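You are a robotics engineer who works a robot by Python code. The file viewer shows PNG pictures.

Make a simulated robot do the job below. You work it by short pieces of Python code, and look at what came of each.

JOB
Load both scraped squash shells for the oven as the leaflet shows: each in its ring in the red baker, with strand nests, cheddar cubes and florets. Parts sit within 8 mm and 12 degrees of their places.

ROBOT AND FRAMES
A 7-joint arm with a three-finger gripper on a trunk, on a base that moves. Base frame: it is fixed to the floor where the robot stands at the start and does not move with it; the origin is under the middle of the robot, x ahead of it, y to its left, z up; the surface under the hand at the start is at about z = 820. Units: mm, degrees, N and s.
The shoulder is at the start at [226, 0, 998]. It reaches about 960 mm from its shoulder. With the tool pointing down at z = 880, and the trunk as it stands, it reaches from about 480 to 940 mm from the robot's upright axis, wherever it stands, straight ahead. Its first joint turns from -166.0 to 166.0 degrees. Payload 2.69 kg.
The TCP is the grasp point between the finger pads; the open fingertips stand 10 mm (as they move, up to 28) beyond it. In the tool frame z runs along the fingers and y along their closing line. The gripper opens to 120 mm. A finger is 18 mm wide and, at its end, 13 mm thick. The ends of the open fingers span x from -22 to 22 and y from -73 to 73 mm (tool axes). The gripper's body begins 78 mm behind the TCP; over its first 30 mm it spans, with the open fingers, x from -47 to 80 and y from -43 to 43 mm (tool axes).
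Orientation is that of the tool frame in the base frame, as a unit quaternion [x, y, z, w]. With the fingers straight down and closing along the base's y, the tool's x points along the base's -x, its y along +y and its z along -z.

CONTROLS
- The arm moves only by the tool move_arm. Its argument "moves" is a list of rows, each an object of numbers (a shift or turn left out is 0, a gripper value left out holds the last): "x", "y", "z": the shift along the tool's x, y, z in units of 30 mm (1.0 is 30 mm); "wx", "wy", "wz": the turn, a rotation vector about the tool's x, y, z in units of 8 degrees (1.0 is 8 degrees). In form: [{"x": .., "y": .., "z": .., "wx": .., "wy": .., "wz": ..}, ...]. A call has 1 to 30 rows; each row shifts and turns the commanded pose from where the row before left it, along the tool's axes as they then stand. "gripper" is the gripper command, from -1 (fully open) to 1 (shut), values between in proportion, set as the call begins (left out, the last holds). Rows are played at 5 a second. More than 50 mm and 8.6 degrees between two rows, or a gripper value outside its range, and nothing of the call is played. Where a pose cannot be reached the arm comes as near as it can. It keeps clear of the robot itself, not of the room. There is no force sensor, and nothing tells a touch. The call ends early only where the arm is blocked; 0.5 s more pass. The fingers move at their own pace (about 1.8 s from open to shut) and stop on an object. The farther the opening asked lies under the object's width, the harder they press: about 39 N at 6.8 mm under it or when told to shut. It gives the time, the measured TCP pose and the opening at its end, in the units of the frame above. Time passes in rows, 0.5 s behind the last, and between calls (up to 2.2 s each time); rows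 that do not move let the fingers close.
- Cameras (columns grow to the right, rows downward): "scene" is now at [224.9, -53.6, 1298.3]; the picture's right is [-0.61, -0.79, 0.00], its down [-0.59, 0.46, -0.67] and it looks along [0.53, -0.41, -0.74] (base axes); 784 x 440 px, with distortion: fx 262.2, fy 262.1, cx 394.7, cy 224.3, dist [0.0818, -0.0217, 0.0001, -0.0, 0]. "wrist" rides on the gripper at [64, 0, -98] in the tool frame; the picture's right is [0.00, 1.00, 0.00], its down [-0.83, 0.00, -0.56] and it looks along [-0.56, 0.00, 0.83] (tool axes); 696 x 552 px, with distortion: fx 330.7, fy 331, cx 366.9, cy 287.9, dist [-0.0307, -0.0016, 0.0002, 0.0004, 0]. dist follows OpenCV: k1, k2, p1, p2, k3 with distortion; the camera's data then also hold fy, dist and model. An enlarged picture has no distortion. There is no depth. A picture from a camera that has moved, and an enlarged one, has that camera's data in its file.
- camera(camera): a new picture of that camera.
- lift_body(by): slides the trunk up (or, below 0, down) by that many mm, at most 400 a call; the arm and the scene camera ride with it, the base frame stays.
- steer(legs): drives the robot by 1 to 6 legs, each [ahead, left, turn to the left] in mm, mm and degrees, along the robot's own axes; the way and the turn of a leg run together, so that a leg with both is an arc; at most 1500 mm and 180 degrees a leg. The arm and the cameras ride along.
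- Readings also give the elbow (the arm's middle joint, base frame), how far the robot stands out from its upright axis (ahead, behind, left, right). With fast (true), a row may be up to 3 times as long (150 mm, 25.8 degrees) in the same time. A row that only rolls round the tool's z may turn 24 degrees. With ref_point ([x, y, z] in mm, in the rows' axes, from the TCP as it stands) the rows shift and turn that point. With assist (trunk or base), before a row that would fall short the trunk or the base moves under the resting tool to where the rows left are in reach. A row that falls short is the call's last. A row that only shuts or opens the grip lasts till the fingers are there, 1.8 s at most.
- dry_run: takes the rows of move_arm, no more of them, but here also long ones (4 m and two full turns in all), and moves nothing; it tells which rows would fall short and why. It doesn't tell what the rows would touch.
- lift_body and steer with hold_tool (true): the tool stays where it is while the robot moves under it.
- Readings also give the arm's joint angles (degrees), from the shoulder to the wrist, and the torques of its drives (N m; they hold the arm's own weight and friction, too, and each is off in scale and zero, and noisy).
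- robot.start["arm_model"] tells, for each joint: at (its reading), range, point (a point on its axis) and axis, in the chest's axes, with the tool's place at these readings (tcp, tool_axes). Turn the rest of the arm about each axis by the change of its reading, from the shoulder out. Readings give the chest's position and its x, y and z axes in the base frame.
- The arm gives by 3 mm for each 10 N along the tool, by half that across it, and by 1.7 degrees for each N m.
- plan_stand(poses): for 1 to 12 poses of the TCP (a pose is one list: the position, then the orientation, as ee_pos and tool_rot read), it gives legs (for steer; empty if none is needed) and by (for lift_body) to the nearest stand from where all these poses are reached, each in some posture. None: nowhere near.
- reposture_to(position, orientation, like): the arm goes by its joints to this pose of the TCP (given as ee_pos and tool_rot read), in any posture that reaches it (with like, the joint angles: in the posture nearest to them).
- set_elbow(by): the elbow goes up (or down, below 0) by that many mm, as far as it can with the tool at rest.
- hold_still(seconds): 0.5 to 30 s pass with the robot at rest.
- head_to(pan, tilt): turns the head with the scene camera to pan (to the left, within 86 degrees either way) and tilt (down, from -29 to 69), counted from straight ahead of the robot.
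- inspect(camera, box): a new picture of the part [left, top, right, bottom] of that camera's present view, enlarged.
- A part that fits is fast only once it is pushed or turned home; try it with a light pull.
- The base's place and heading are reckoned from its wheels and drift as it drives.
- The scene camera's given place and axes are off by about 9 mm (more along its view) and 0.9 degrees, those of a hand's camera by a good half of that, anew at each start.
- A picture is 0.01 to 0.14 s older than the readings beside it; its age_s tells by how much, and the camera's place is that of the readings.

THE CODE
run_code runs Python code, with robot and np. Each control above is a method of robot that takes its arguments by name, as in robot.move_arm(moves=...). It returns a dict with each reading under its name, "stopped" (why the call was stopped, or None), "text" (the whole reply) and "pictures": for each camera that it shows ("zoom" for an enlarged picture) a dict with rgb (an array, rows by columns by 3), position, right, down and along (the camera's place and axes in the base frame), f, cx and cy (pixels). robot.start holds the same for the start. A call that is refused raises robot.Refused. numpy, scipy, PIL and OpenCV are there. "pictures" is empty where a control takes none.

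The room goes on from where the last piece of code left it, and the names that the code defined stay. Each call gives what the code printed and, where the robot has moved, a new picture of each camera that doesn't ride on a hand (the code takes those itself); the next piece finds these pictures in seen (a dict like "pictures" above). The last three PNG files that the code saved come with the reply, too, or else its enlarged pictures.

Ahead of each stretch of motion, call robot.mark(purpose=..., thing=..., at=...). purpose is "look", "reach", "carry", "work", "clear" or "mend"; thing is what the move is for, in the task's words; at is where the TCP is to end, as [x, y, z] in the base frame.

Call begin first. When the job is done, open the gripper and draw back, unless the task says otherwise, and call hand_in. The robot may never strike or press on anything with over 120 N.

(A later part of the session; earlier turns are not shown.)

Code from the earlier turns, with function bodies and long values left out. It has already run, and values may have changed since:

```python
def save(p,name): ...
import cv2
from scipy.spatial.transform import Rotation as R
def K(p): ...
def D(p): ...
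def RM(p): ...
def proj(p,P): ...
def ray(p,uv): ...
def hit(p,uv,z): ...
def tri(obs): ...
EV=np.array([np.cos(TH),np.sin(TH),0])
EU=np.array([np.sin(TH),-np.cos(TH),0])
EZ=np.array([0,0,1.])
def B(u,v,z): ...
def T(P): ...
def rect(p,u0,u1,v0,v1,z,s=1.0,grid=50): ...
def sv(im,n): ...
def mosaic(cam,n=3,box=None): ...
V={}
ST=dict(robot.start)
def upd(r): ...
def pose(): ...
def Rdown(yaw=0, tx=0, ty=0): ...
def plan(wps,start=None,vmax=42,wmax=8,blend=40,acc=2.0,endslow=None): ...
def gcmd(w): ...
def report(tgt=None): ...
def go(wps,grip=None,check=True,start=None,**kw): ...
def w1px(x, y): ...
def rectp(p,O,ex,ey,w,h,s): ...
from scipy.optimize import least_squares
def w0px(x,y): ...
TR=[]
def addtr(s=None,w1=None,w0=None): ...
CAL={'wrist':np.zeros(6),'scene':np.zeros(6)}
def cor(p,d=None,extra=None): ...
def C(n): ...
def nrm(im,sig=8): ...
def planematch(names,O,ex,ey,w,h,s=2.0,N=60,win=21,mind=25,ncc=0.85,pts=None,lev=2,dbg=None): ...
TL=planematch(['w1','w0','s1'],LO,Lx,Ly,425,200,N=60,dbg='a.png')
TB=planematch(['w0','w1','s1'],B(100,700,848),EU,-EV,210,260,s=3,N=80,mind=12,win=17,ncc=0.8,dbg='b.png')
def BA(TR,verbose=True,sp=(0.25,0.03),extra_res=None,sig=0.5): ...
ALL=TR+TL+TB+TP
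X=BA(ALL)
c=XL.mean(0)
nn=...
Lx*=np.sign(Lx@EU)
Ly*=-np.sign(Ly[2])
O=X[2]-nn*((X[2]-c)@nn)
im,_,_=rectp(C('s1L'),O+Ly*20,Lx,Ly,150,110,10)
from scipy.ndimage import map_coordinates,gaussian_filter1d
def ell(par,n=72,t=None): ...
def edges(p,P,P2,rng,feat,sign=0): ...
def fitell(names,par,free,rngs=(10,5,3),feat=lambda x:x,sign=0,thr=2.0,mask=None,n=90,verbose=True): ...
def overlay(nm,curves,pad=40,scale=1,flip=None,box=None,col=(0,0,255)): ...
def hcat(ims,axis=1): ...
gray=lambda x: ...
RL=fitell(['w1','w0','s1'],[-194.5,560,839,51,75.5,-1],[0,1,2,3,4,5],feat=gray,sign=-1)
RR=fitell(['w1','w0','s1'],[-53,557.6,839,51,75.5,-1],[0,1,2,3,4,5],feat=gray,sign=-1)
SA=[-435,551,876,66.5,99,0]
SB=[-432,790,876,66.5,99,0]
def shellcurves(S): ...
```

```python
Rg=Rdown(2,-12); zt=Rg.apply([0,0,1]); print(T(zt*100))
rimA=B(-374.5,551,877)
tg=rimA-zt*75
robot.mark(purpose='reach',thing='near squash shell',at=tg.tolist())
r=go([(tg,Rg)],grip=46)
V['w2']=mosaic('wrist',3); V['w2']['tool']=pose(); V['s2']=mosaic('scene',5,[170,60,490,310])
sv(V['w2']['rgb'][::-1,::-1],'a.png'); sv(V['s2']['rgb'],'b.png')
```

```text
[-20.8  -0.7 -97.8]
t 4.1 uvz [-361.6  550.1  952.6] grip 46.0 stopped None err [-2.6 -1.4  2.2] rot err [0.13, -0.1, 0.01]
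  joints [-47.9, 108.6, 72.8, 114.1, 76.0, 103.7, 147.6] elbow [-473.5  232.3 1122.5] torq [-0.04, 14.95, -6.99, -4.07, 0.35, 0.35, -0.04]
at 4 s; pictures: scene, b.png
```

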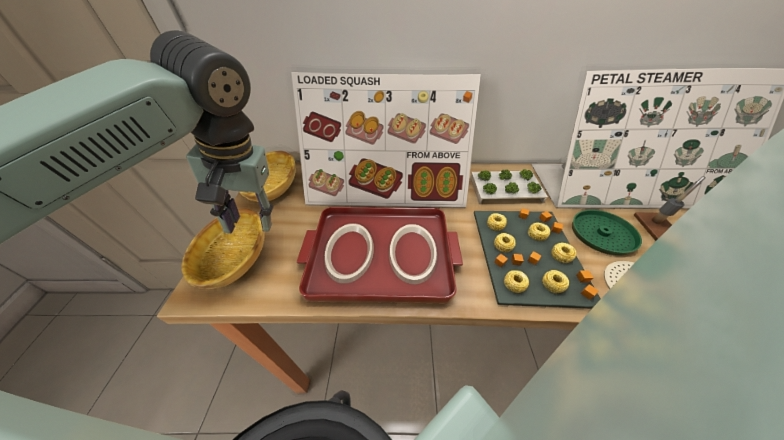

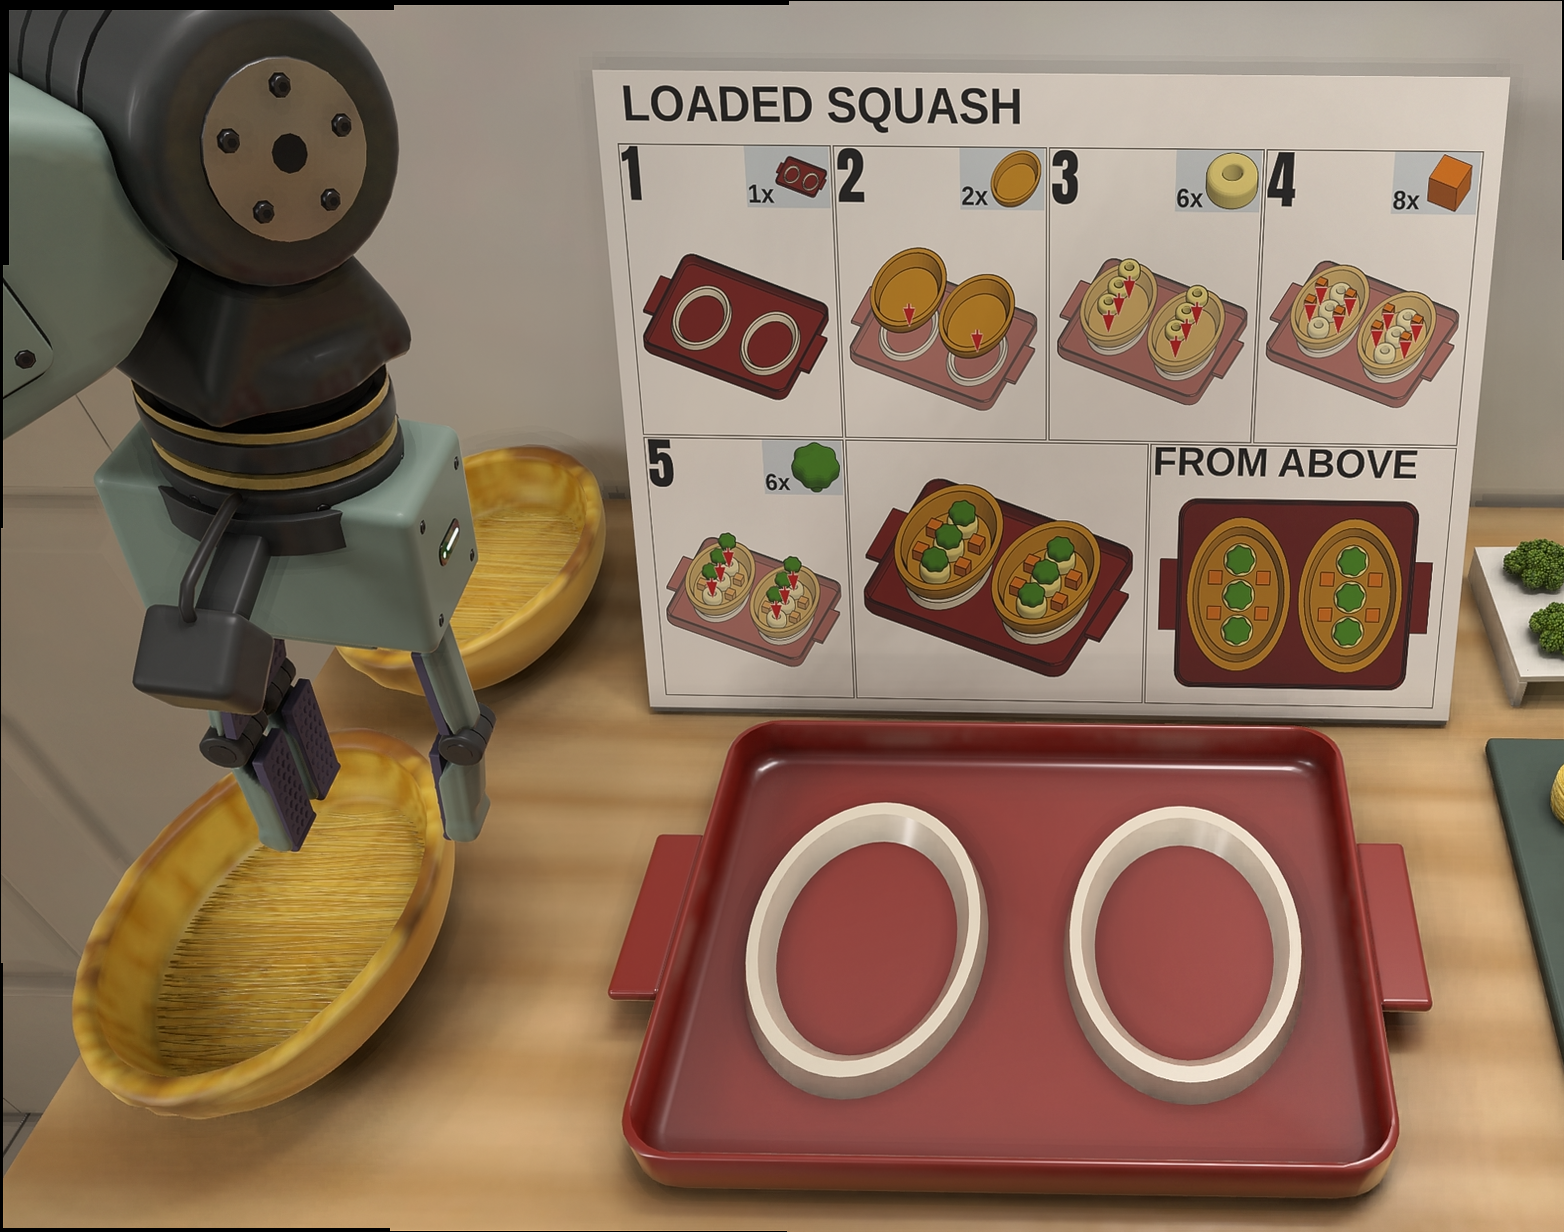

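View /workdir/runs/start0/a.png

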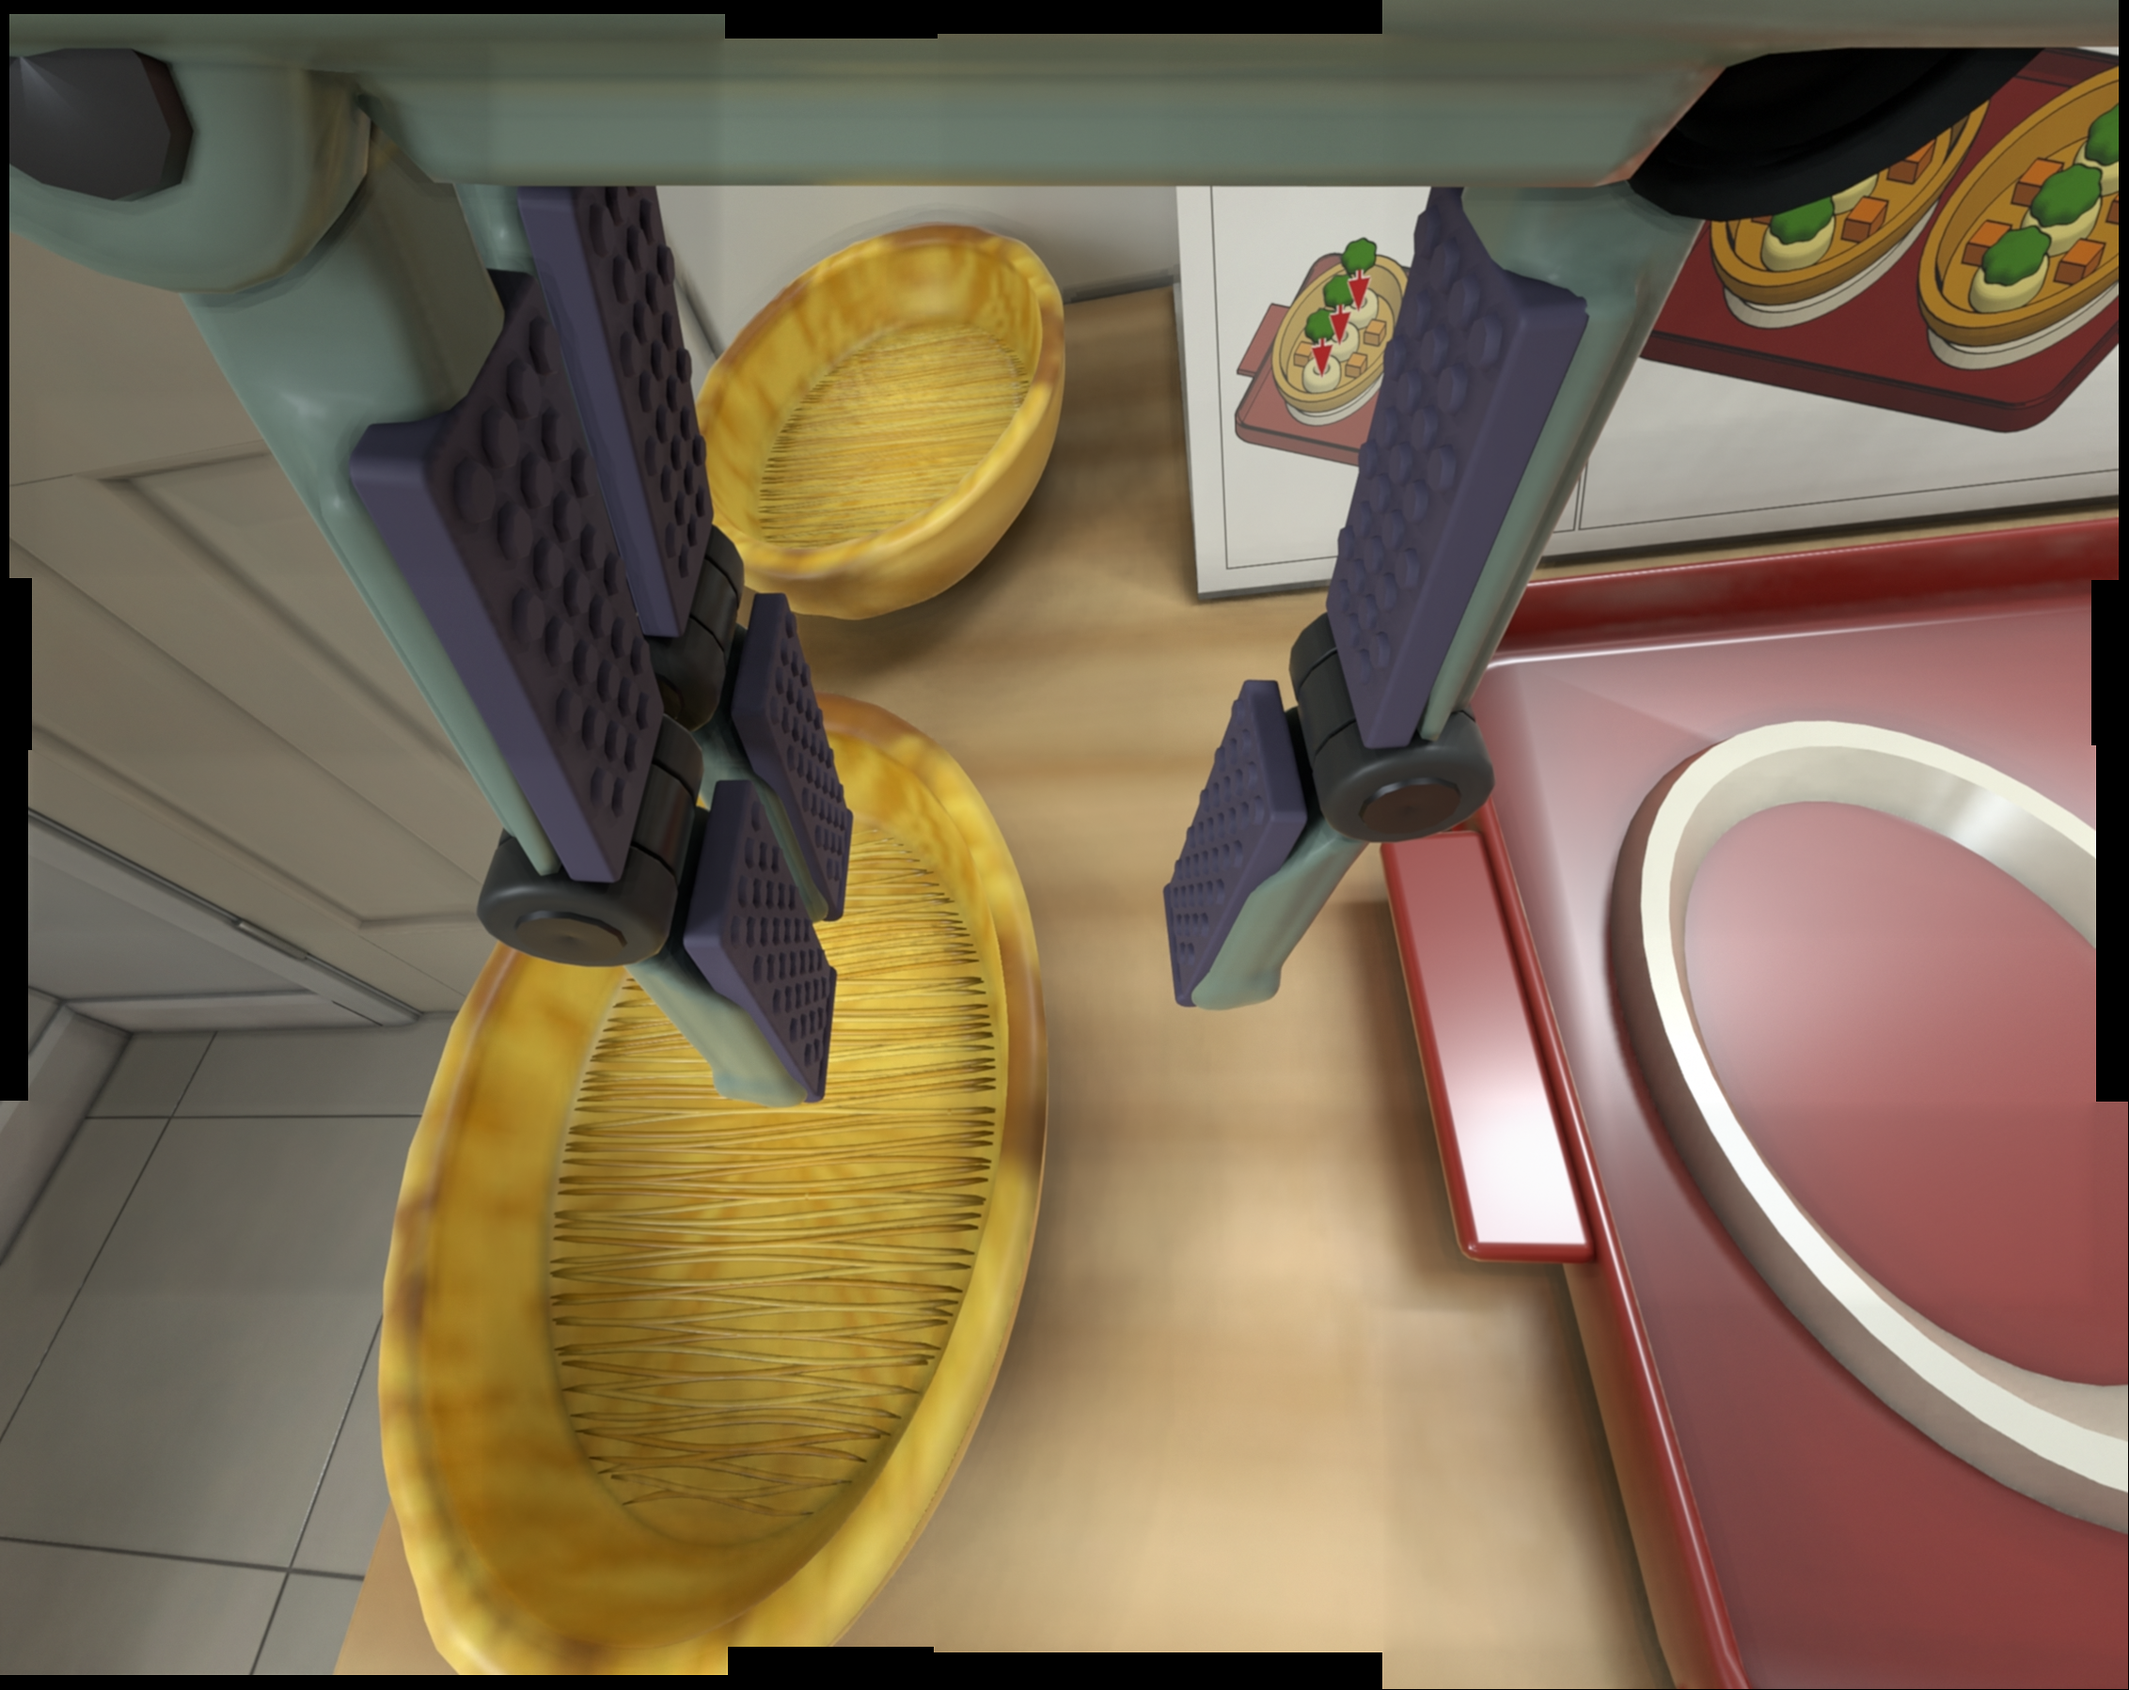

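```python
V['w0']['tool']=(np.array(robot.start['ee_pos']),R.from_quat(robot.start['tool_rot']))
V['w1']['tool']=(np.array([458.7,-147.1,1059.3]),R.from_quat([0.329,0.944,-0.001,0.0]))
for n in['w0','w1','w2']:
    p,r=V[n]['tool']; print(np.round(r.inv().apply(V[n]['position']-p),2).tolist(),np.round(r.inv().apply(RM(V[n])),4).tolist())
r=robot.camera(camera='wrist'); print(r['text'], r.keys(), r['pictures']['wrist']['position'],V['w2']['position'])
print(V['s1']['position'],V['s2']['position'],V['s1']['along'].tolist(),V['s2']['along'].tolist())
V['s2']['extra']=V['s1']['extra'].copy()
LO=O-Lx*265-Ly*10
TL2=planematch(['w2','w1','w0','s2'],LO,Lx,Ly,270,150,s=3,N=60,dbg='a.png'); print(len(TL2))
TS=planematch(['w2','s2','w1'],B(-500,650,847),EU,-EV,130,200,s=4,N=60,win=25,mind=20,ncc=0.7,lev=3,dbg='b.png'); print(len(TS))
TP2=planematch(['w2','w1','s2','w0'],B(-310,640,845.5),EU,-EV,50,140,s=4,N=10,win=25,mind=20,ncc=0.7); print(len(TP2))
ALL2=ALL+TL2+TS+TP2
X2=BA(ALL2); print(T(X2[len(ALL)+len(TL2):]))
```

```text
[65.4, -0.8, -97.47] [[0.0047, 1.0, 0.0009], [-0.8305, 0.0044, -0.5571], [-0.557, 0.0019, 0.8305]]
[64.18, 0.66, -99.84] [[0.0051, 1.0, 0.0005], [-0.8314, 0.0045, -0.5557], [-0.5557, 0.0024, 0.8314]]
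[64.47, -0.85, -97.26] [[0.0066, 1.0, -0.0005], [-0.8316, 0.0052, -0.5554], [-0.5554, 0.0041, 0.8316]]
taken dict_keys(['stopped', 'text', 'taken', 'pictures']) [ 591.4  -35.7 1047.5] [ 591.4  -35.7 1047.5]
[ 224.8  -53.6 1298.3] [ 224.9  -53.7 1298.7] [0.5273, -0.4107, -0.7438] [0.5272, -0.4106, -0.7439]
30
6
0
wrist [-0.07, 1.92, 5.42, -0.13, -0.2, 0.11] sd [0.91, 2.08, 1.74, 0.07, 0.09, 0.1]
scene [7.18, -0.37, -3.38, 0.54, 0.1, 0.19] sd [1.35, 2.32, 1.53, 0.08, 0.09, 0.1]
s1 105 mrad med 0.12 p90 1.1 [0.02, 0.02, -0.02, -0.0, -0.0, 0.0]
s2 35 mrad med 0.05 p90 0.1 [-0.0, -0.02, 0.01, 0.0, 0.0, -0.0]
w0 137 mrad med 0.06 p90 0.5 [0.02, 0.29, -0.33, -0.04, -0.01, -0.0]
w1 120 mrad med 0.08 p90 0.8 [-0.12, -0.35, 0.41, 0.04, 0.01, 0.03]
w2 36 mrad med 0.06 p90 0.1 [0.1, 0.07, -0.04, -0.0, -0.01, -0.03]
[[-482.   560.   849.2]
 [-479.6  573.3  849.4]
 [-482.2  543.4  849.2]
 [-480.6  567.2  849.4]
 [-481.5  532.7  849.1]
 [-480.2  525.5  849.2]]
at 4 s; pictures: a.png
```

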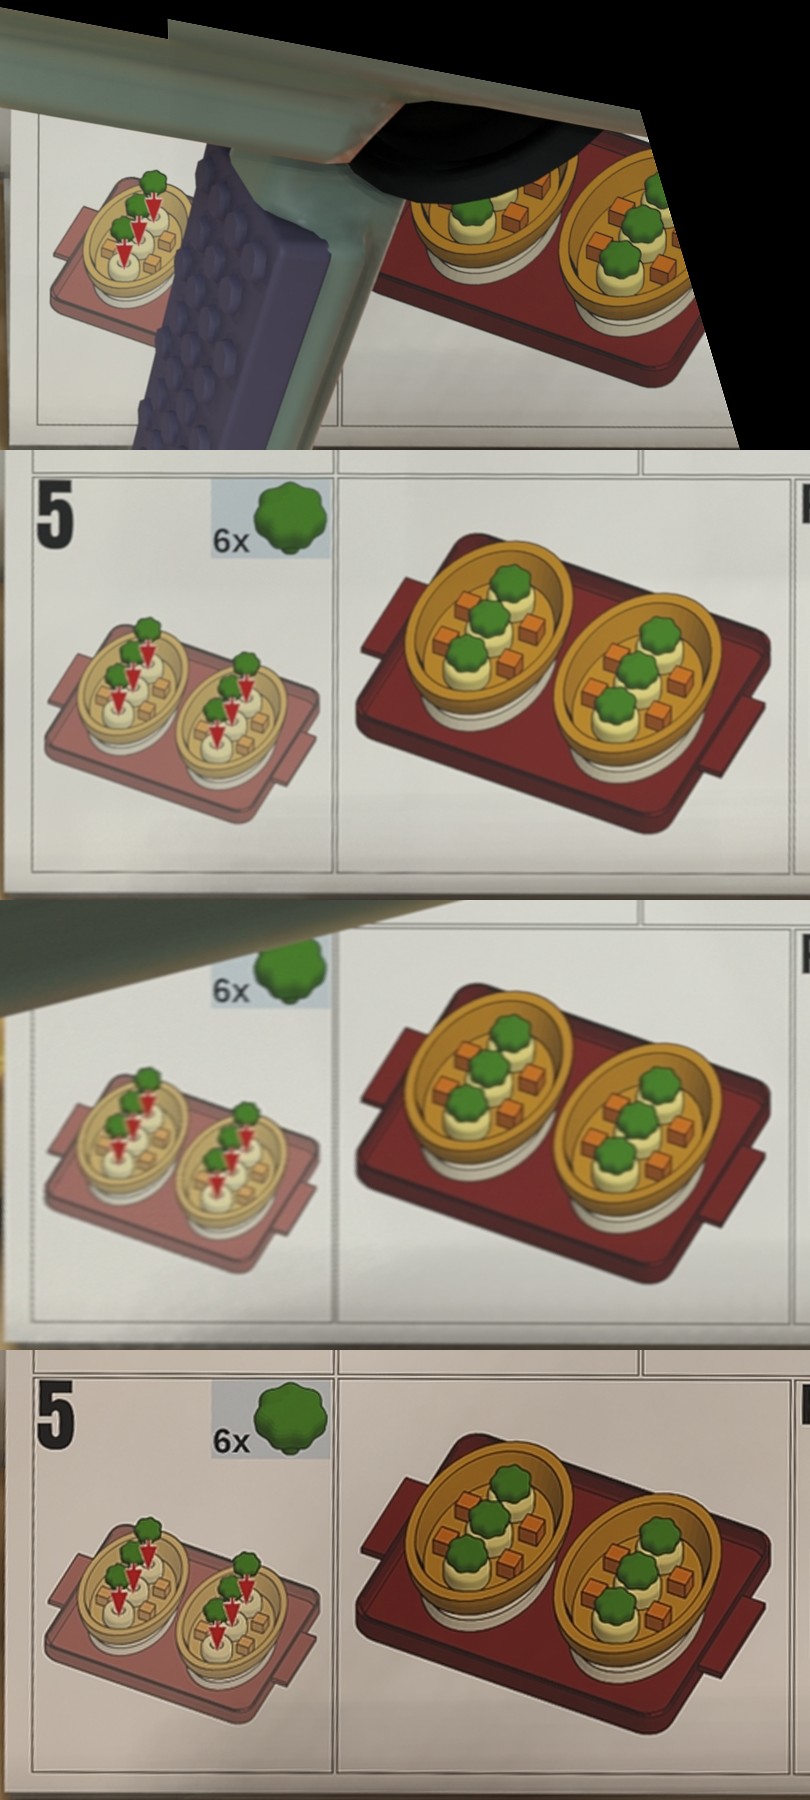

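```python
def toolcam(n,d=None):
    # wrist view expressed in the tool frame
    p=V[n] if isinstance(n,str) else n; q={k:p[k] for k in('rgb','f','cx','cy','cam')}
    q['position']=CAMP.copy(); q['right'],q['down'],q['along']=CAMR
    return cor(q,d,np.zeros(6))
CAMP=np.array([64.4,-0.3,-98.1]); CAMR=np.array([[0.0055,1,0.0003],[-0.8312,0.0047,-0.556],[-0.556,0.0028,0.8312]]); CAMR=RM(dict(right=CAMR[0],down=CAMR[1],along=CAMR[2]))
def padview(n,y,s=12):
    p=toolcam(n); im,_,_=rectp(p,np.array([-30,y,-35.]),np.array([1.,0,0]),np.array([0,0,1.]),60,70,s)
    im=(255*(im/255.)**0.6).astype(np.uint8).copy()
    for x in(-22,-9,-4,4,9,22): cv2.line(im,(int((x+30)*s),0),(int((x+30)*s),im.shape[0]),(0,255,255),1)
    for z in range(-30,35,10): cv2.line(im,(0,int((z+35)*s)),(im.shape[1],int((z+35)*s)),(0,255,255),1); cv2.putText(im,str(z),(2,int((z+35)*s)-3),0,0.5,(255,0,0),1)
    return im
sv(hcat([hcat([padview('w1',-60),padview('w1',60)]),hcat([padview('w2',-23),padview('w2',23)])],0),'a.png')
```

```text
at 4 s; pictures: a.png
```

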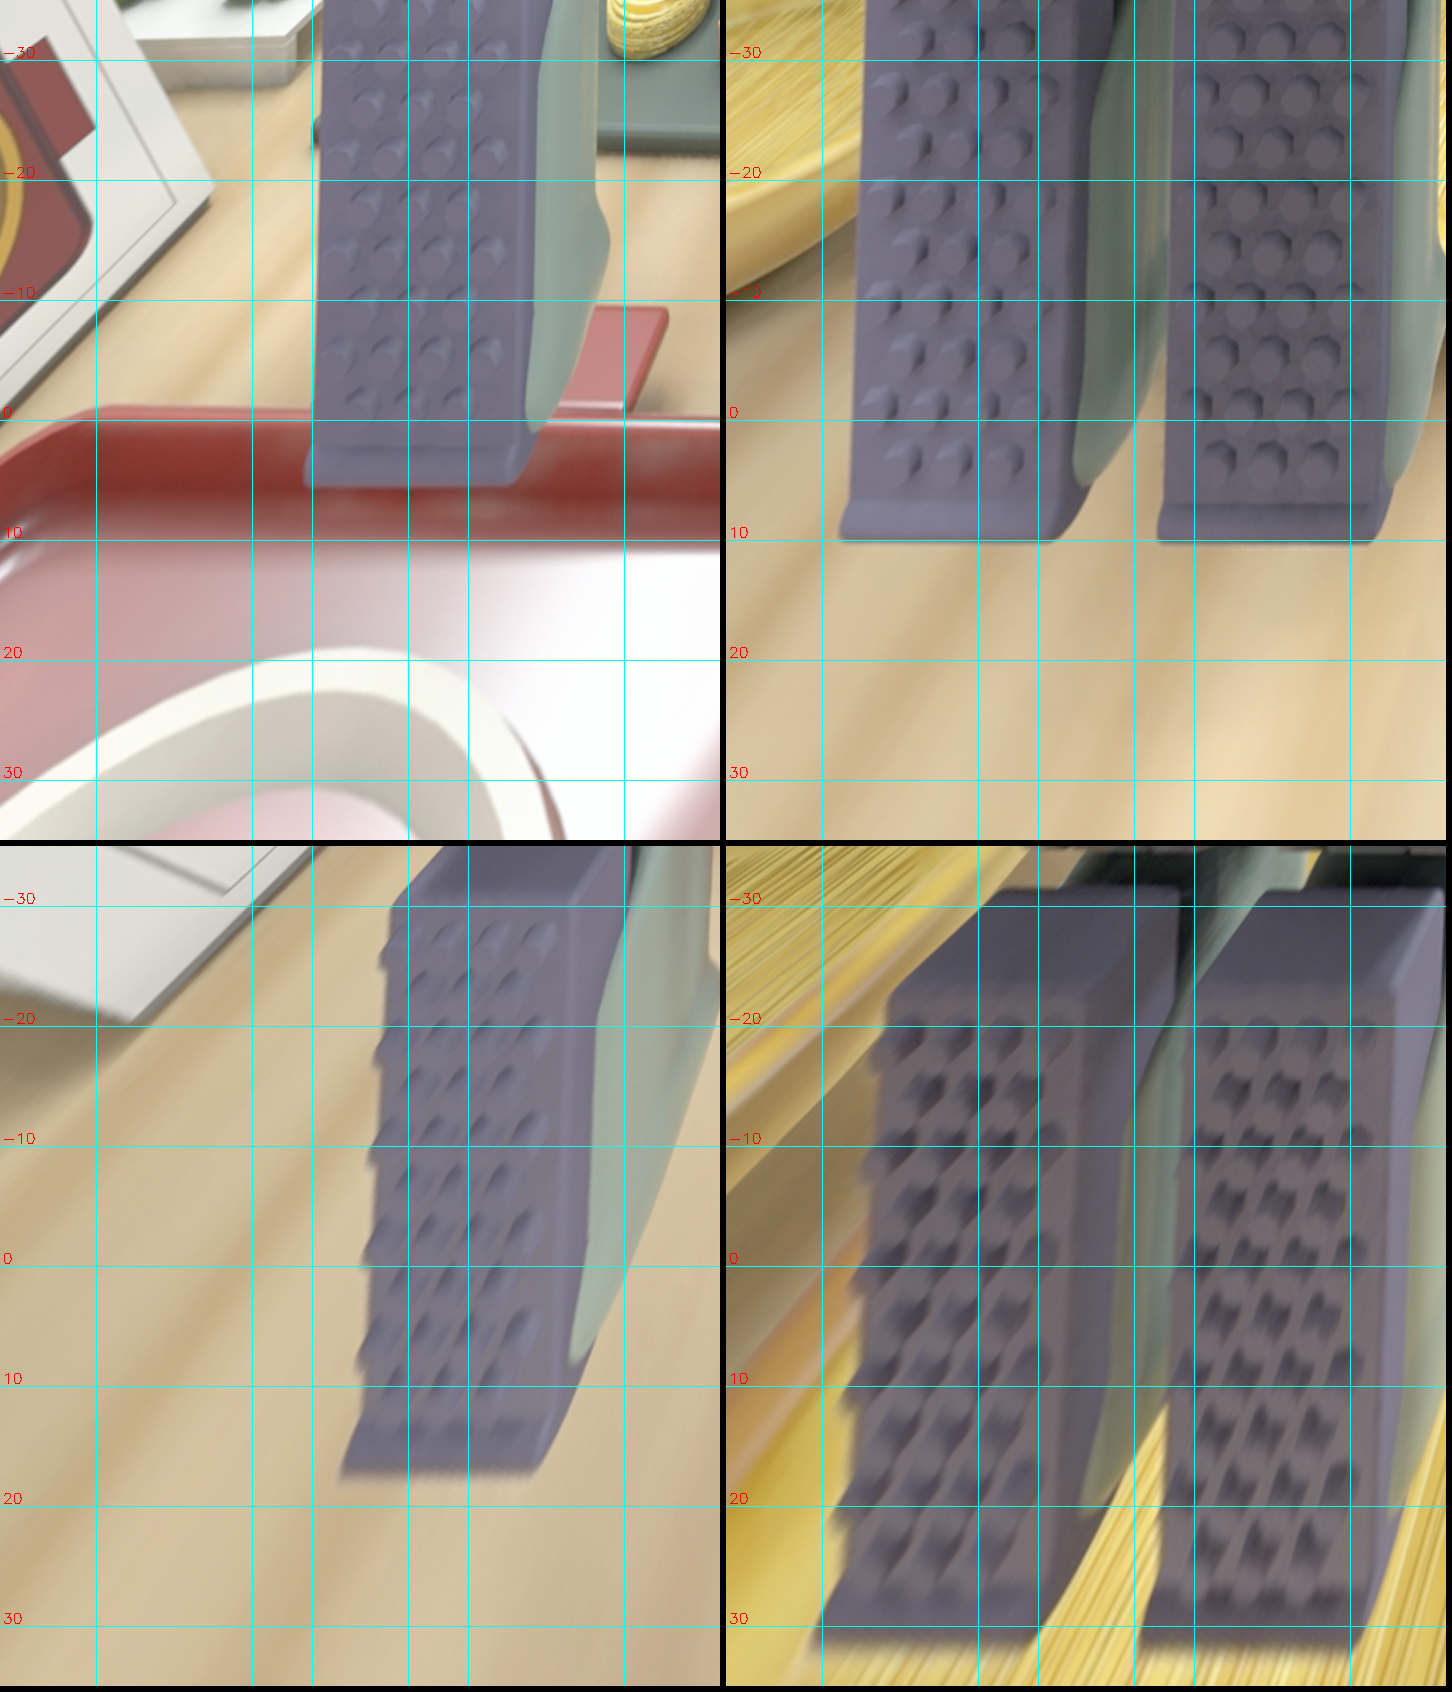

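```python
def pv(n,y,px,py): return proj(toolcam(n),[px/12-30,y,py/12-35])[0]
FO={120:[(-9,-1,pv('w1',-60,305,486)),(9,-1,pv('w1',-60,519,486)),(-22,1,pv('w1',60,839-726,542)),(-4,1,pv('w1',60,1057-726,542)),(4,1,pv('w1',60,1157-726,543)),(22,1,pv('w1',60,1376-726,543))],
    46:[(-9,-1,pv('w2',-23,340,1476-846)),(9,-1,pv('w2',-23,540,1474-846)),(-22,1,pv('w2',23,811-726,1648-846)),(-4,1,pv('w2',23,1037-726,1648-846)),(4,1,pv('w2',23,1139-726,1650-846)),(22,1,pv('w2',23,1363-726,1650-846))]}
def fres(cw,show=False):
    p=toolcam('w1',cw);out=[]
    for w,obs in FO.items():
        d=ray(p,[o[2] for o in obs]);c=p['position'];xs=np.array([o[0] for o in obs]);sg=np.array([o[1] for o in obs])
        z=10 if w==120 else 25.
        for it in range(3):
            P=c+d*((z-c[2])/d[:,2])[:,None]
            if w!=120:
                e=np.r_[P[:,0]-xs,P[:,1]-sg*w/2];J=np.r_[d[:,0]/d[:,2],d[:,1]/d[:,2]];z-=e@J/(J@J)
        out+=[(P[:,0]-xs)/0.3,(P[:,1]-sg*w/2)/0.3]
        if show: print(w,'z %.1f'%z,np.round(P[:,:2],2).tolist())
    return np.concatenate(out)
X2=BA(ALL2,sp=(0.6,0.05),extra_res=fres); fres(CAL['wrist'],True)
V['s2']['extra']
RL=fitell(['w1','w0','s1','s2'],RL,[0,1,2,3,4,5],feat=gray,sign=-1); RR=fitell(['w1','w0','s1','s2'],RR,[0,1,2,3,4,5],feat=gray,sign=-1)
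print(T(X2[len(ALL)+len(TL2):])); print(np.round(T(X2[len(TR)+len(TL):len(TR)+len(TL)+len(TB)])[:,2],1))
SA=[-437,549,877,66.5,99,2]
def shellcurves(S):
    return [ell(S),ell([S[0],S[1],S[2],58.5,87,S[5]]),ell([S[0],S[1],S[2]-29,51.5,76.4,S[5]])]
sv(hcat([rect(C('w2'),-520,-350,435,665,z,4.5,grid=10) for z in(877,849)]),'a.png')
```

```text
wrist [1.28, 3.18, 8.93, -0.17, -0.22, 0.22] sd [0.27, 0.22, 0.23, 0.09, 0.1, 0.08]
scene [4.61, -0.53, 0.34, 0.58, 0.15, 0.31] sd [1.02, 1.01, 0.78, 0.11, 0.1, 0.09]
s1 105 mrad med 0.13 p90 1.1 [0.04, 0.03, 0.02, -0.0, -0.0, 0.01]
s2 35 mrad med 0.06 p90 0.1 [0.01, -0.03, -0.02, 0.01, 0.0, -0.01]
w0 137 mrad med 0.06 p90 0.5 [-0.54, 0.58, -0.21, -0.02, -0.02, 0.01]
w1 120 mrad med 0.08 p90 0.7 [0.38, -0.84, 0.25, 0.03, 0.03, 0.04]
w2 36 mrad med 0.05 p90 0.1 [-0.09, 0.05, -0.21, -0.0, -0.02, -0.03]
120 z 10.0 [[-8.99, -60.05], [9.25, -60.01], [-21.99, 59.98], [-4.21, 60.0], [3.98, 59.97], [21.82, 59.99]]
46 z 27.5 [[-8.97, -23.25], [8.8, -23.25], [-21.78, 23.11], [-3.91, 23.14], [4.23, 23.13], [21.91, 23.16]]
[-195.64, 565.17, 832.34, 51.19, 75.98, -0.95] n 360 med 0.11
[-53.27, 562.73, 832.27, 51.18, 75.99, -1.01] n 358 med 0.10
[[-483.4  563.   847.8]
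 [-481.   576.3  848. ]
 [-483.7  546.5  847.7]
 [-482.   570.3  847.9]
 [-483.   535.8  847.7]
 [-481.7  528.7  847.8]]
[844.1 843.8 843.6 843.8 844.1 844.2 843.9 828.4 843.9 844.1 838.6 843.8 843.8 843.6 844.1 844.1 848.9 844.  844.1 843.7 843.8 843.8 843.8 843.7 843.5 845.5
 847.8 848.7 846.9 848.1 847.9 848.9 849.2 849.4 845.4 849.4 848.9 847.4 849.2 848.9 848.8 847.2 848.3 849.3 848.6 848.7 849. ]
at 4 s; pictures: a.png
```

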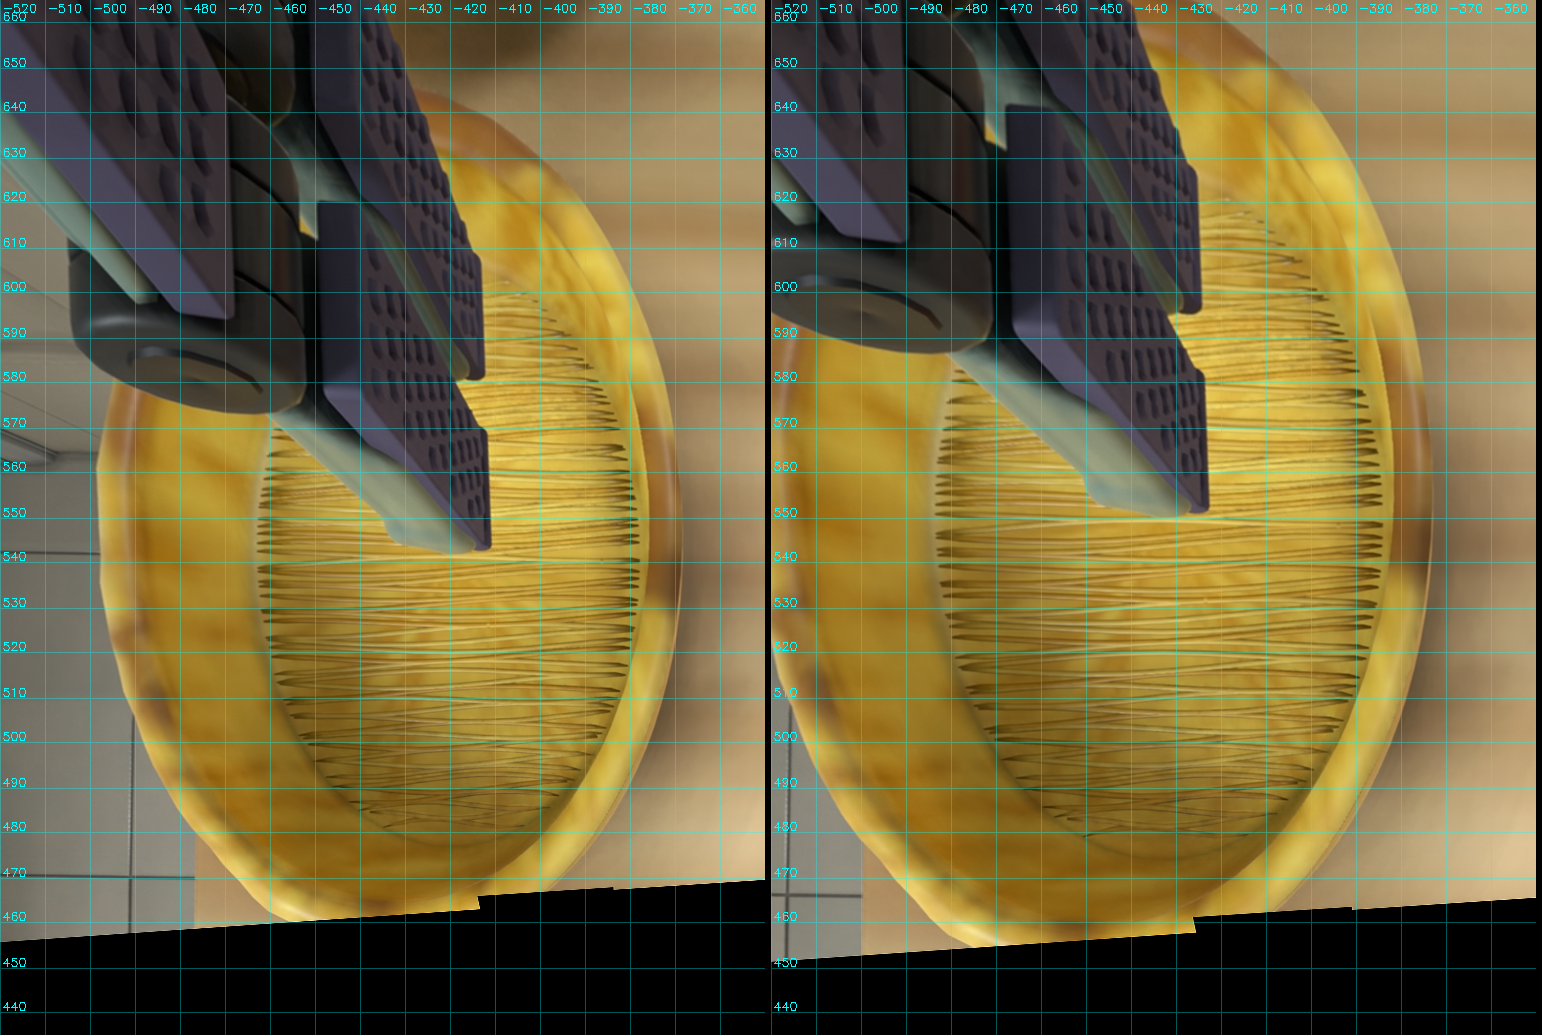

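```python
pts=np.array([(941,450),(936,490),(935,535),(938,590),(946,630),(958,672),(978,722),(1010,770),(1050,808),(1083,836),(1322,290),(1345,340),(1365,395),(1378,460),(1383,525),(1380,590),(1371,650),(1356,695),(1338,740),(1312,782),(1288,800),(1250,832),(1302,260),(1280,232)],float)
P=np.array([B(-520+(x-771)/4.5,665-y/4.5,849) for x,y in pts]); Q=T(hit(C('w2'),proj(C('w2'),P),847.8))[:,:2]
def fit2d(Q,x0,ab=None):
    def res(x):
        a,b=ab if ab else x[3:5]
        c,s=np.cos(np.radians(x[2])),np.sin(np.radians(x[2]));d=Q-x[:2];X=d[:,0]*c+d[:,1]*s;Y=-d[:,0]*s+d[:,1]*c
        f=np.hypot(X/a,Y/b);return (f-1)/(np.hypot(X/a/a,Y/b/b)/f)
    o=least_squares(res,x0,loss='soft_l1',f_scale=0.5);print(np.round(o.x,2).tolist(),'rms %.2f'%np.sqrt(np.mean(o.fun**2)));return o.x
fit2d(Q,[-434,550,2,49,74])
sv(hcat([rect(C(n),-510,-350,690,900,847.8,4.5,grid=10) for n in('w2','w1','s2')]),'a.png')
```

```text
[-434.36, 549.94, 1.61, 50.35, 76.15] rms 0.50
at 4 s; pictures: none, as the robot has not moved
```

View /workdir/runs/start0/a.png

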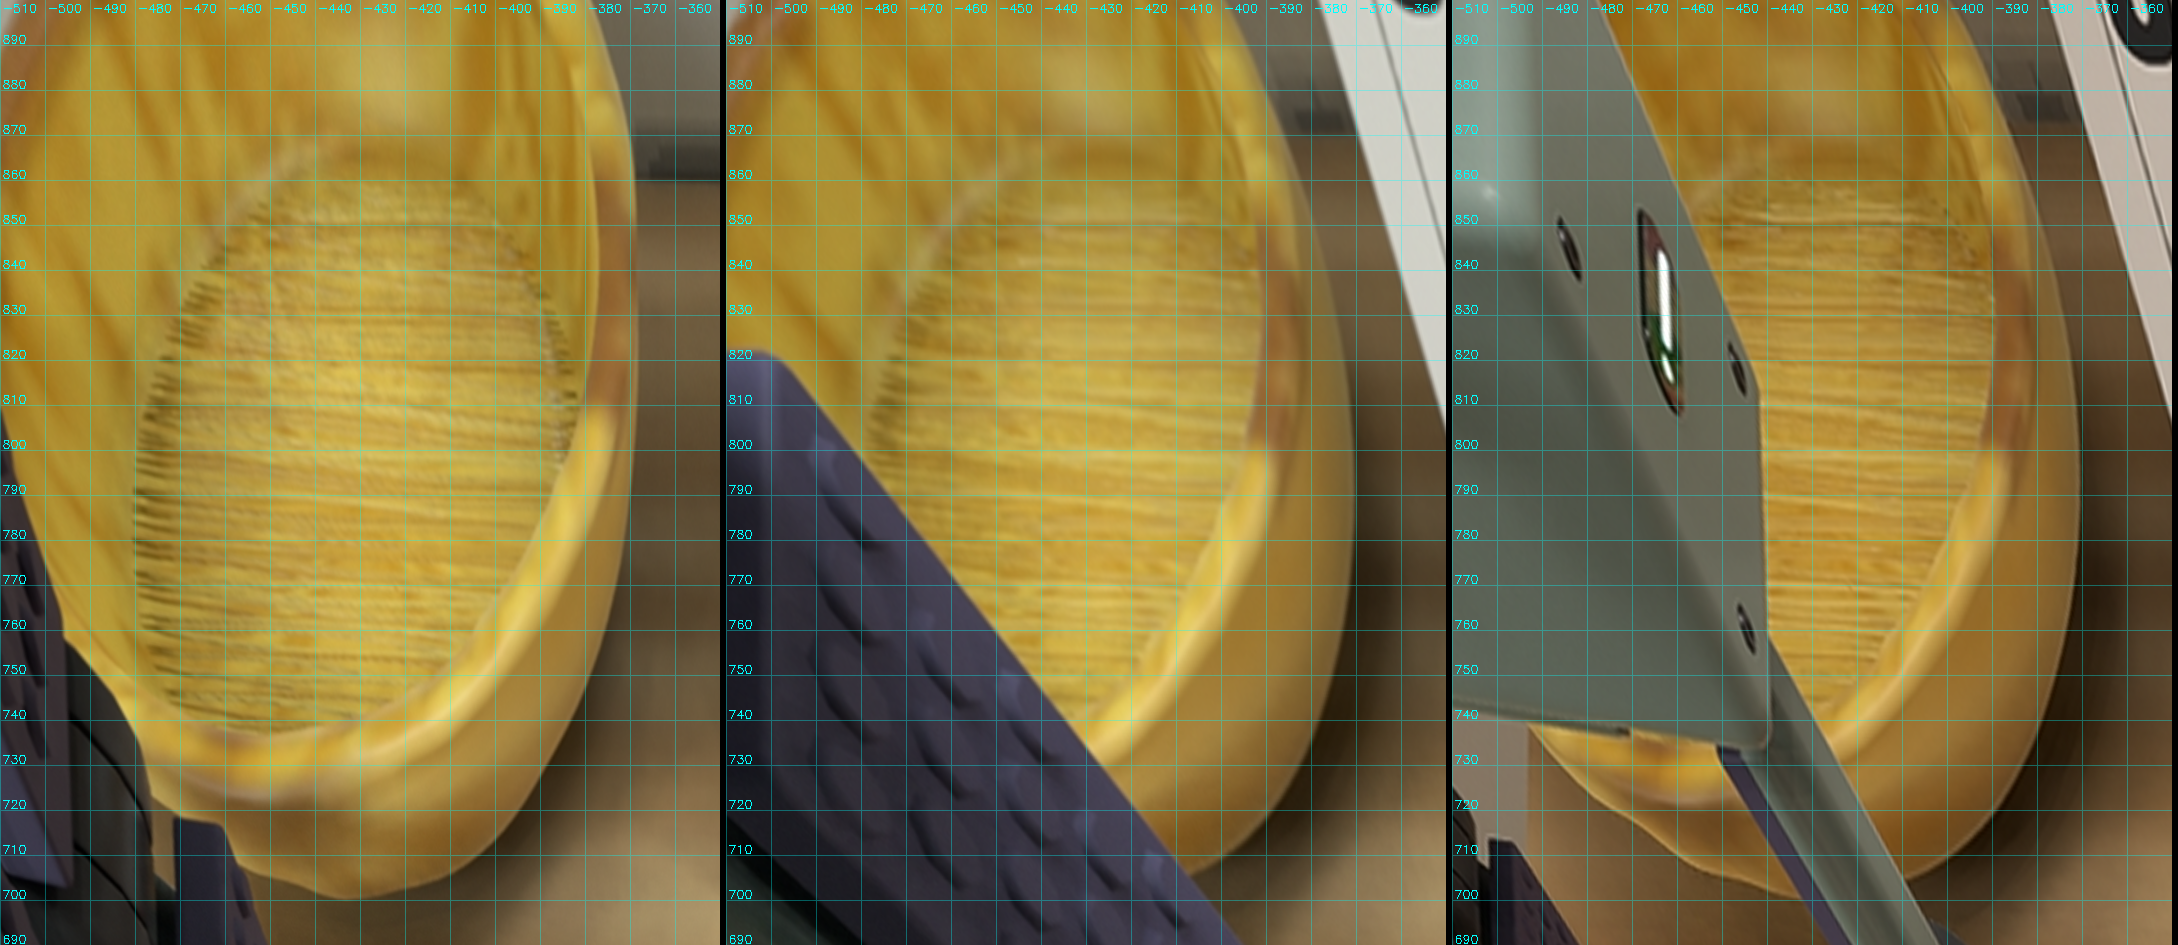

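```python
def toolpose(n):
    c=C(n) if isinstance(n,str) else cor(n); t=toolcam('w1')
    Rm=RM(c).T@RM(t); return c['position']-Rm@t['position'],R.from_matrix(Rm)
for n in['w0','w1','w2']:
    p,r=toolpose(n); print(n,T(p),T(V[n]['tool'][0]),np.round(np.degrees((Rdown(0).inv()*r).as_rotvec()),2).tolist(),np.round(V[n]['extra'],2).tolist())
print('cmd1',T(B(-170,450,1060)-V['w0']['tool'][0]),'got',T(toolpose('w1')[0]-toolpose('w0')[0]))
print('cmd2',T(tg-V['w1']['tool'][0]),'got',T(toolpose('w2')[0]-toolpose('w1')[0]))
print(np.degrees((Rdown(0).inv()*Rg).as_rotvec()))
```

```text
w0 [ 102.9  400.7 1079. ] [ 101.6  400.4 1079. ] [0.05, 0.0, -38.24] [-0.54, 0.58, -0.21, -0.02, -0.02, 0.01]
w1 [-170.2  450.7 1060.3] [-168.9  451.1 1059.3] [0.08, 0.02, 0.16] [0.38, -0.84, 0.25, 0.03, 0.03, 0.04]
w2 [-361.2  549.9  951.8] [-361.6  550.1  952.6] [-11.88, 0.14, -2.05] [-0.09, 0.05, -0.21, -0.0, -0.02, -0.03]
cmd1 [-271.6   49.6  -19. ] got [-273.1   50.   -18.7]
cmd2 [-190.1  100.4 -108.9] got [-191.    99.2 -108.5]
[-12.    0.2  -2. ]
at 4 s; pictures: none, as the robot has not moved
```

```python
CUR=toolpose('w2')
def mv(wps,grip=None,**kw):
    global CUR
    r=go(wps,grip=grip,start=CUR,**kw)
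    CUR=(np.array(wps[-1][0],float),wps[-1][1])
    if r['stopped']: print(r['text']); CUR=pose(); raise RuntimeError('stopped')
    return r
def grip(w):
    r=upd(robot.move_arm(moves=[{}],gripper=gcmd(w))); report(CUR); return r
def shot(name,n=3,box=None):
    V[name]=mosaic('wrist',n,box); V[name]['tool']=pose(); V[name]['grip']=ST['grip_width']; V[name]['cmd']=CUR; V[name]['extra']=np.zeros(6); return V[name]
def show(name,fn='a.png',s=0.7): 
    im=V[name]['rgb']; im=im[::-1,::-1] if V[name]['cam']=='wrist' else im
    sv(cv2.resize(np.ascontiguousarray(im),None,fx=s,fy=s,interpolation=cv2.INTER_AREA),fn)
Rg=Rdown(1.6,-13); zt=Rg.apply([0,0,1])
gA=B(-373.1,551.7,875)-zt*5
robot.mark(purpose='reach',thing='near squash shell',at=gA.tolist())
mv([(gA,Rg)],grip=36,vmax=25)
grip(0)
shot('w3'); show('w3','w3.png')
```

```text
t 5.6 uvz [-372.1  552.3  880.8] grip 36.0 stopped None err [-0.1  0.5  0.9] rot err [-0.29, 0.05, 0.03]
  joints [-48.0, 104.2, 80.9, 118.0, 84.2, 98.7, 146.5] elbow [-485.6  236.5 1091.3] torq [-1.36, 15.0, -7.21, -3.07, 0.33, 0.28, 0.0]
t 6.7 uvz [-372.   552.2  880.7] grip 11.1 stopped None err [-0.   0.5  0.8] rot err [-0.4, 0.1, -0.07]
  joints [-48.0, 104.2, 81.0, 118.0, 84.3, 98.7, 146.4] elbow [-485.6  236.5 1091.3] torq [-0.66, 15.03, -7.43, -3.28, 0.29, 0.28, 0.01]
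at 7 s; pictures: scene, w3.png
```

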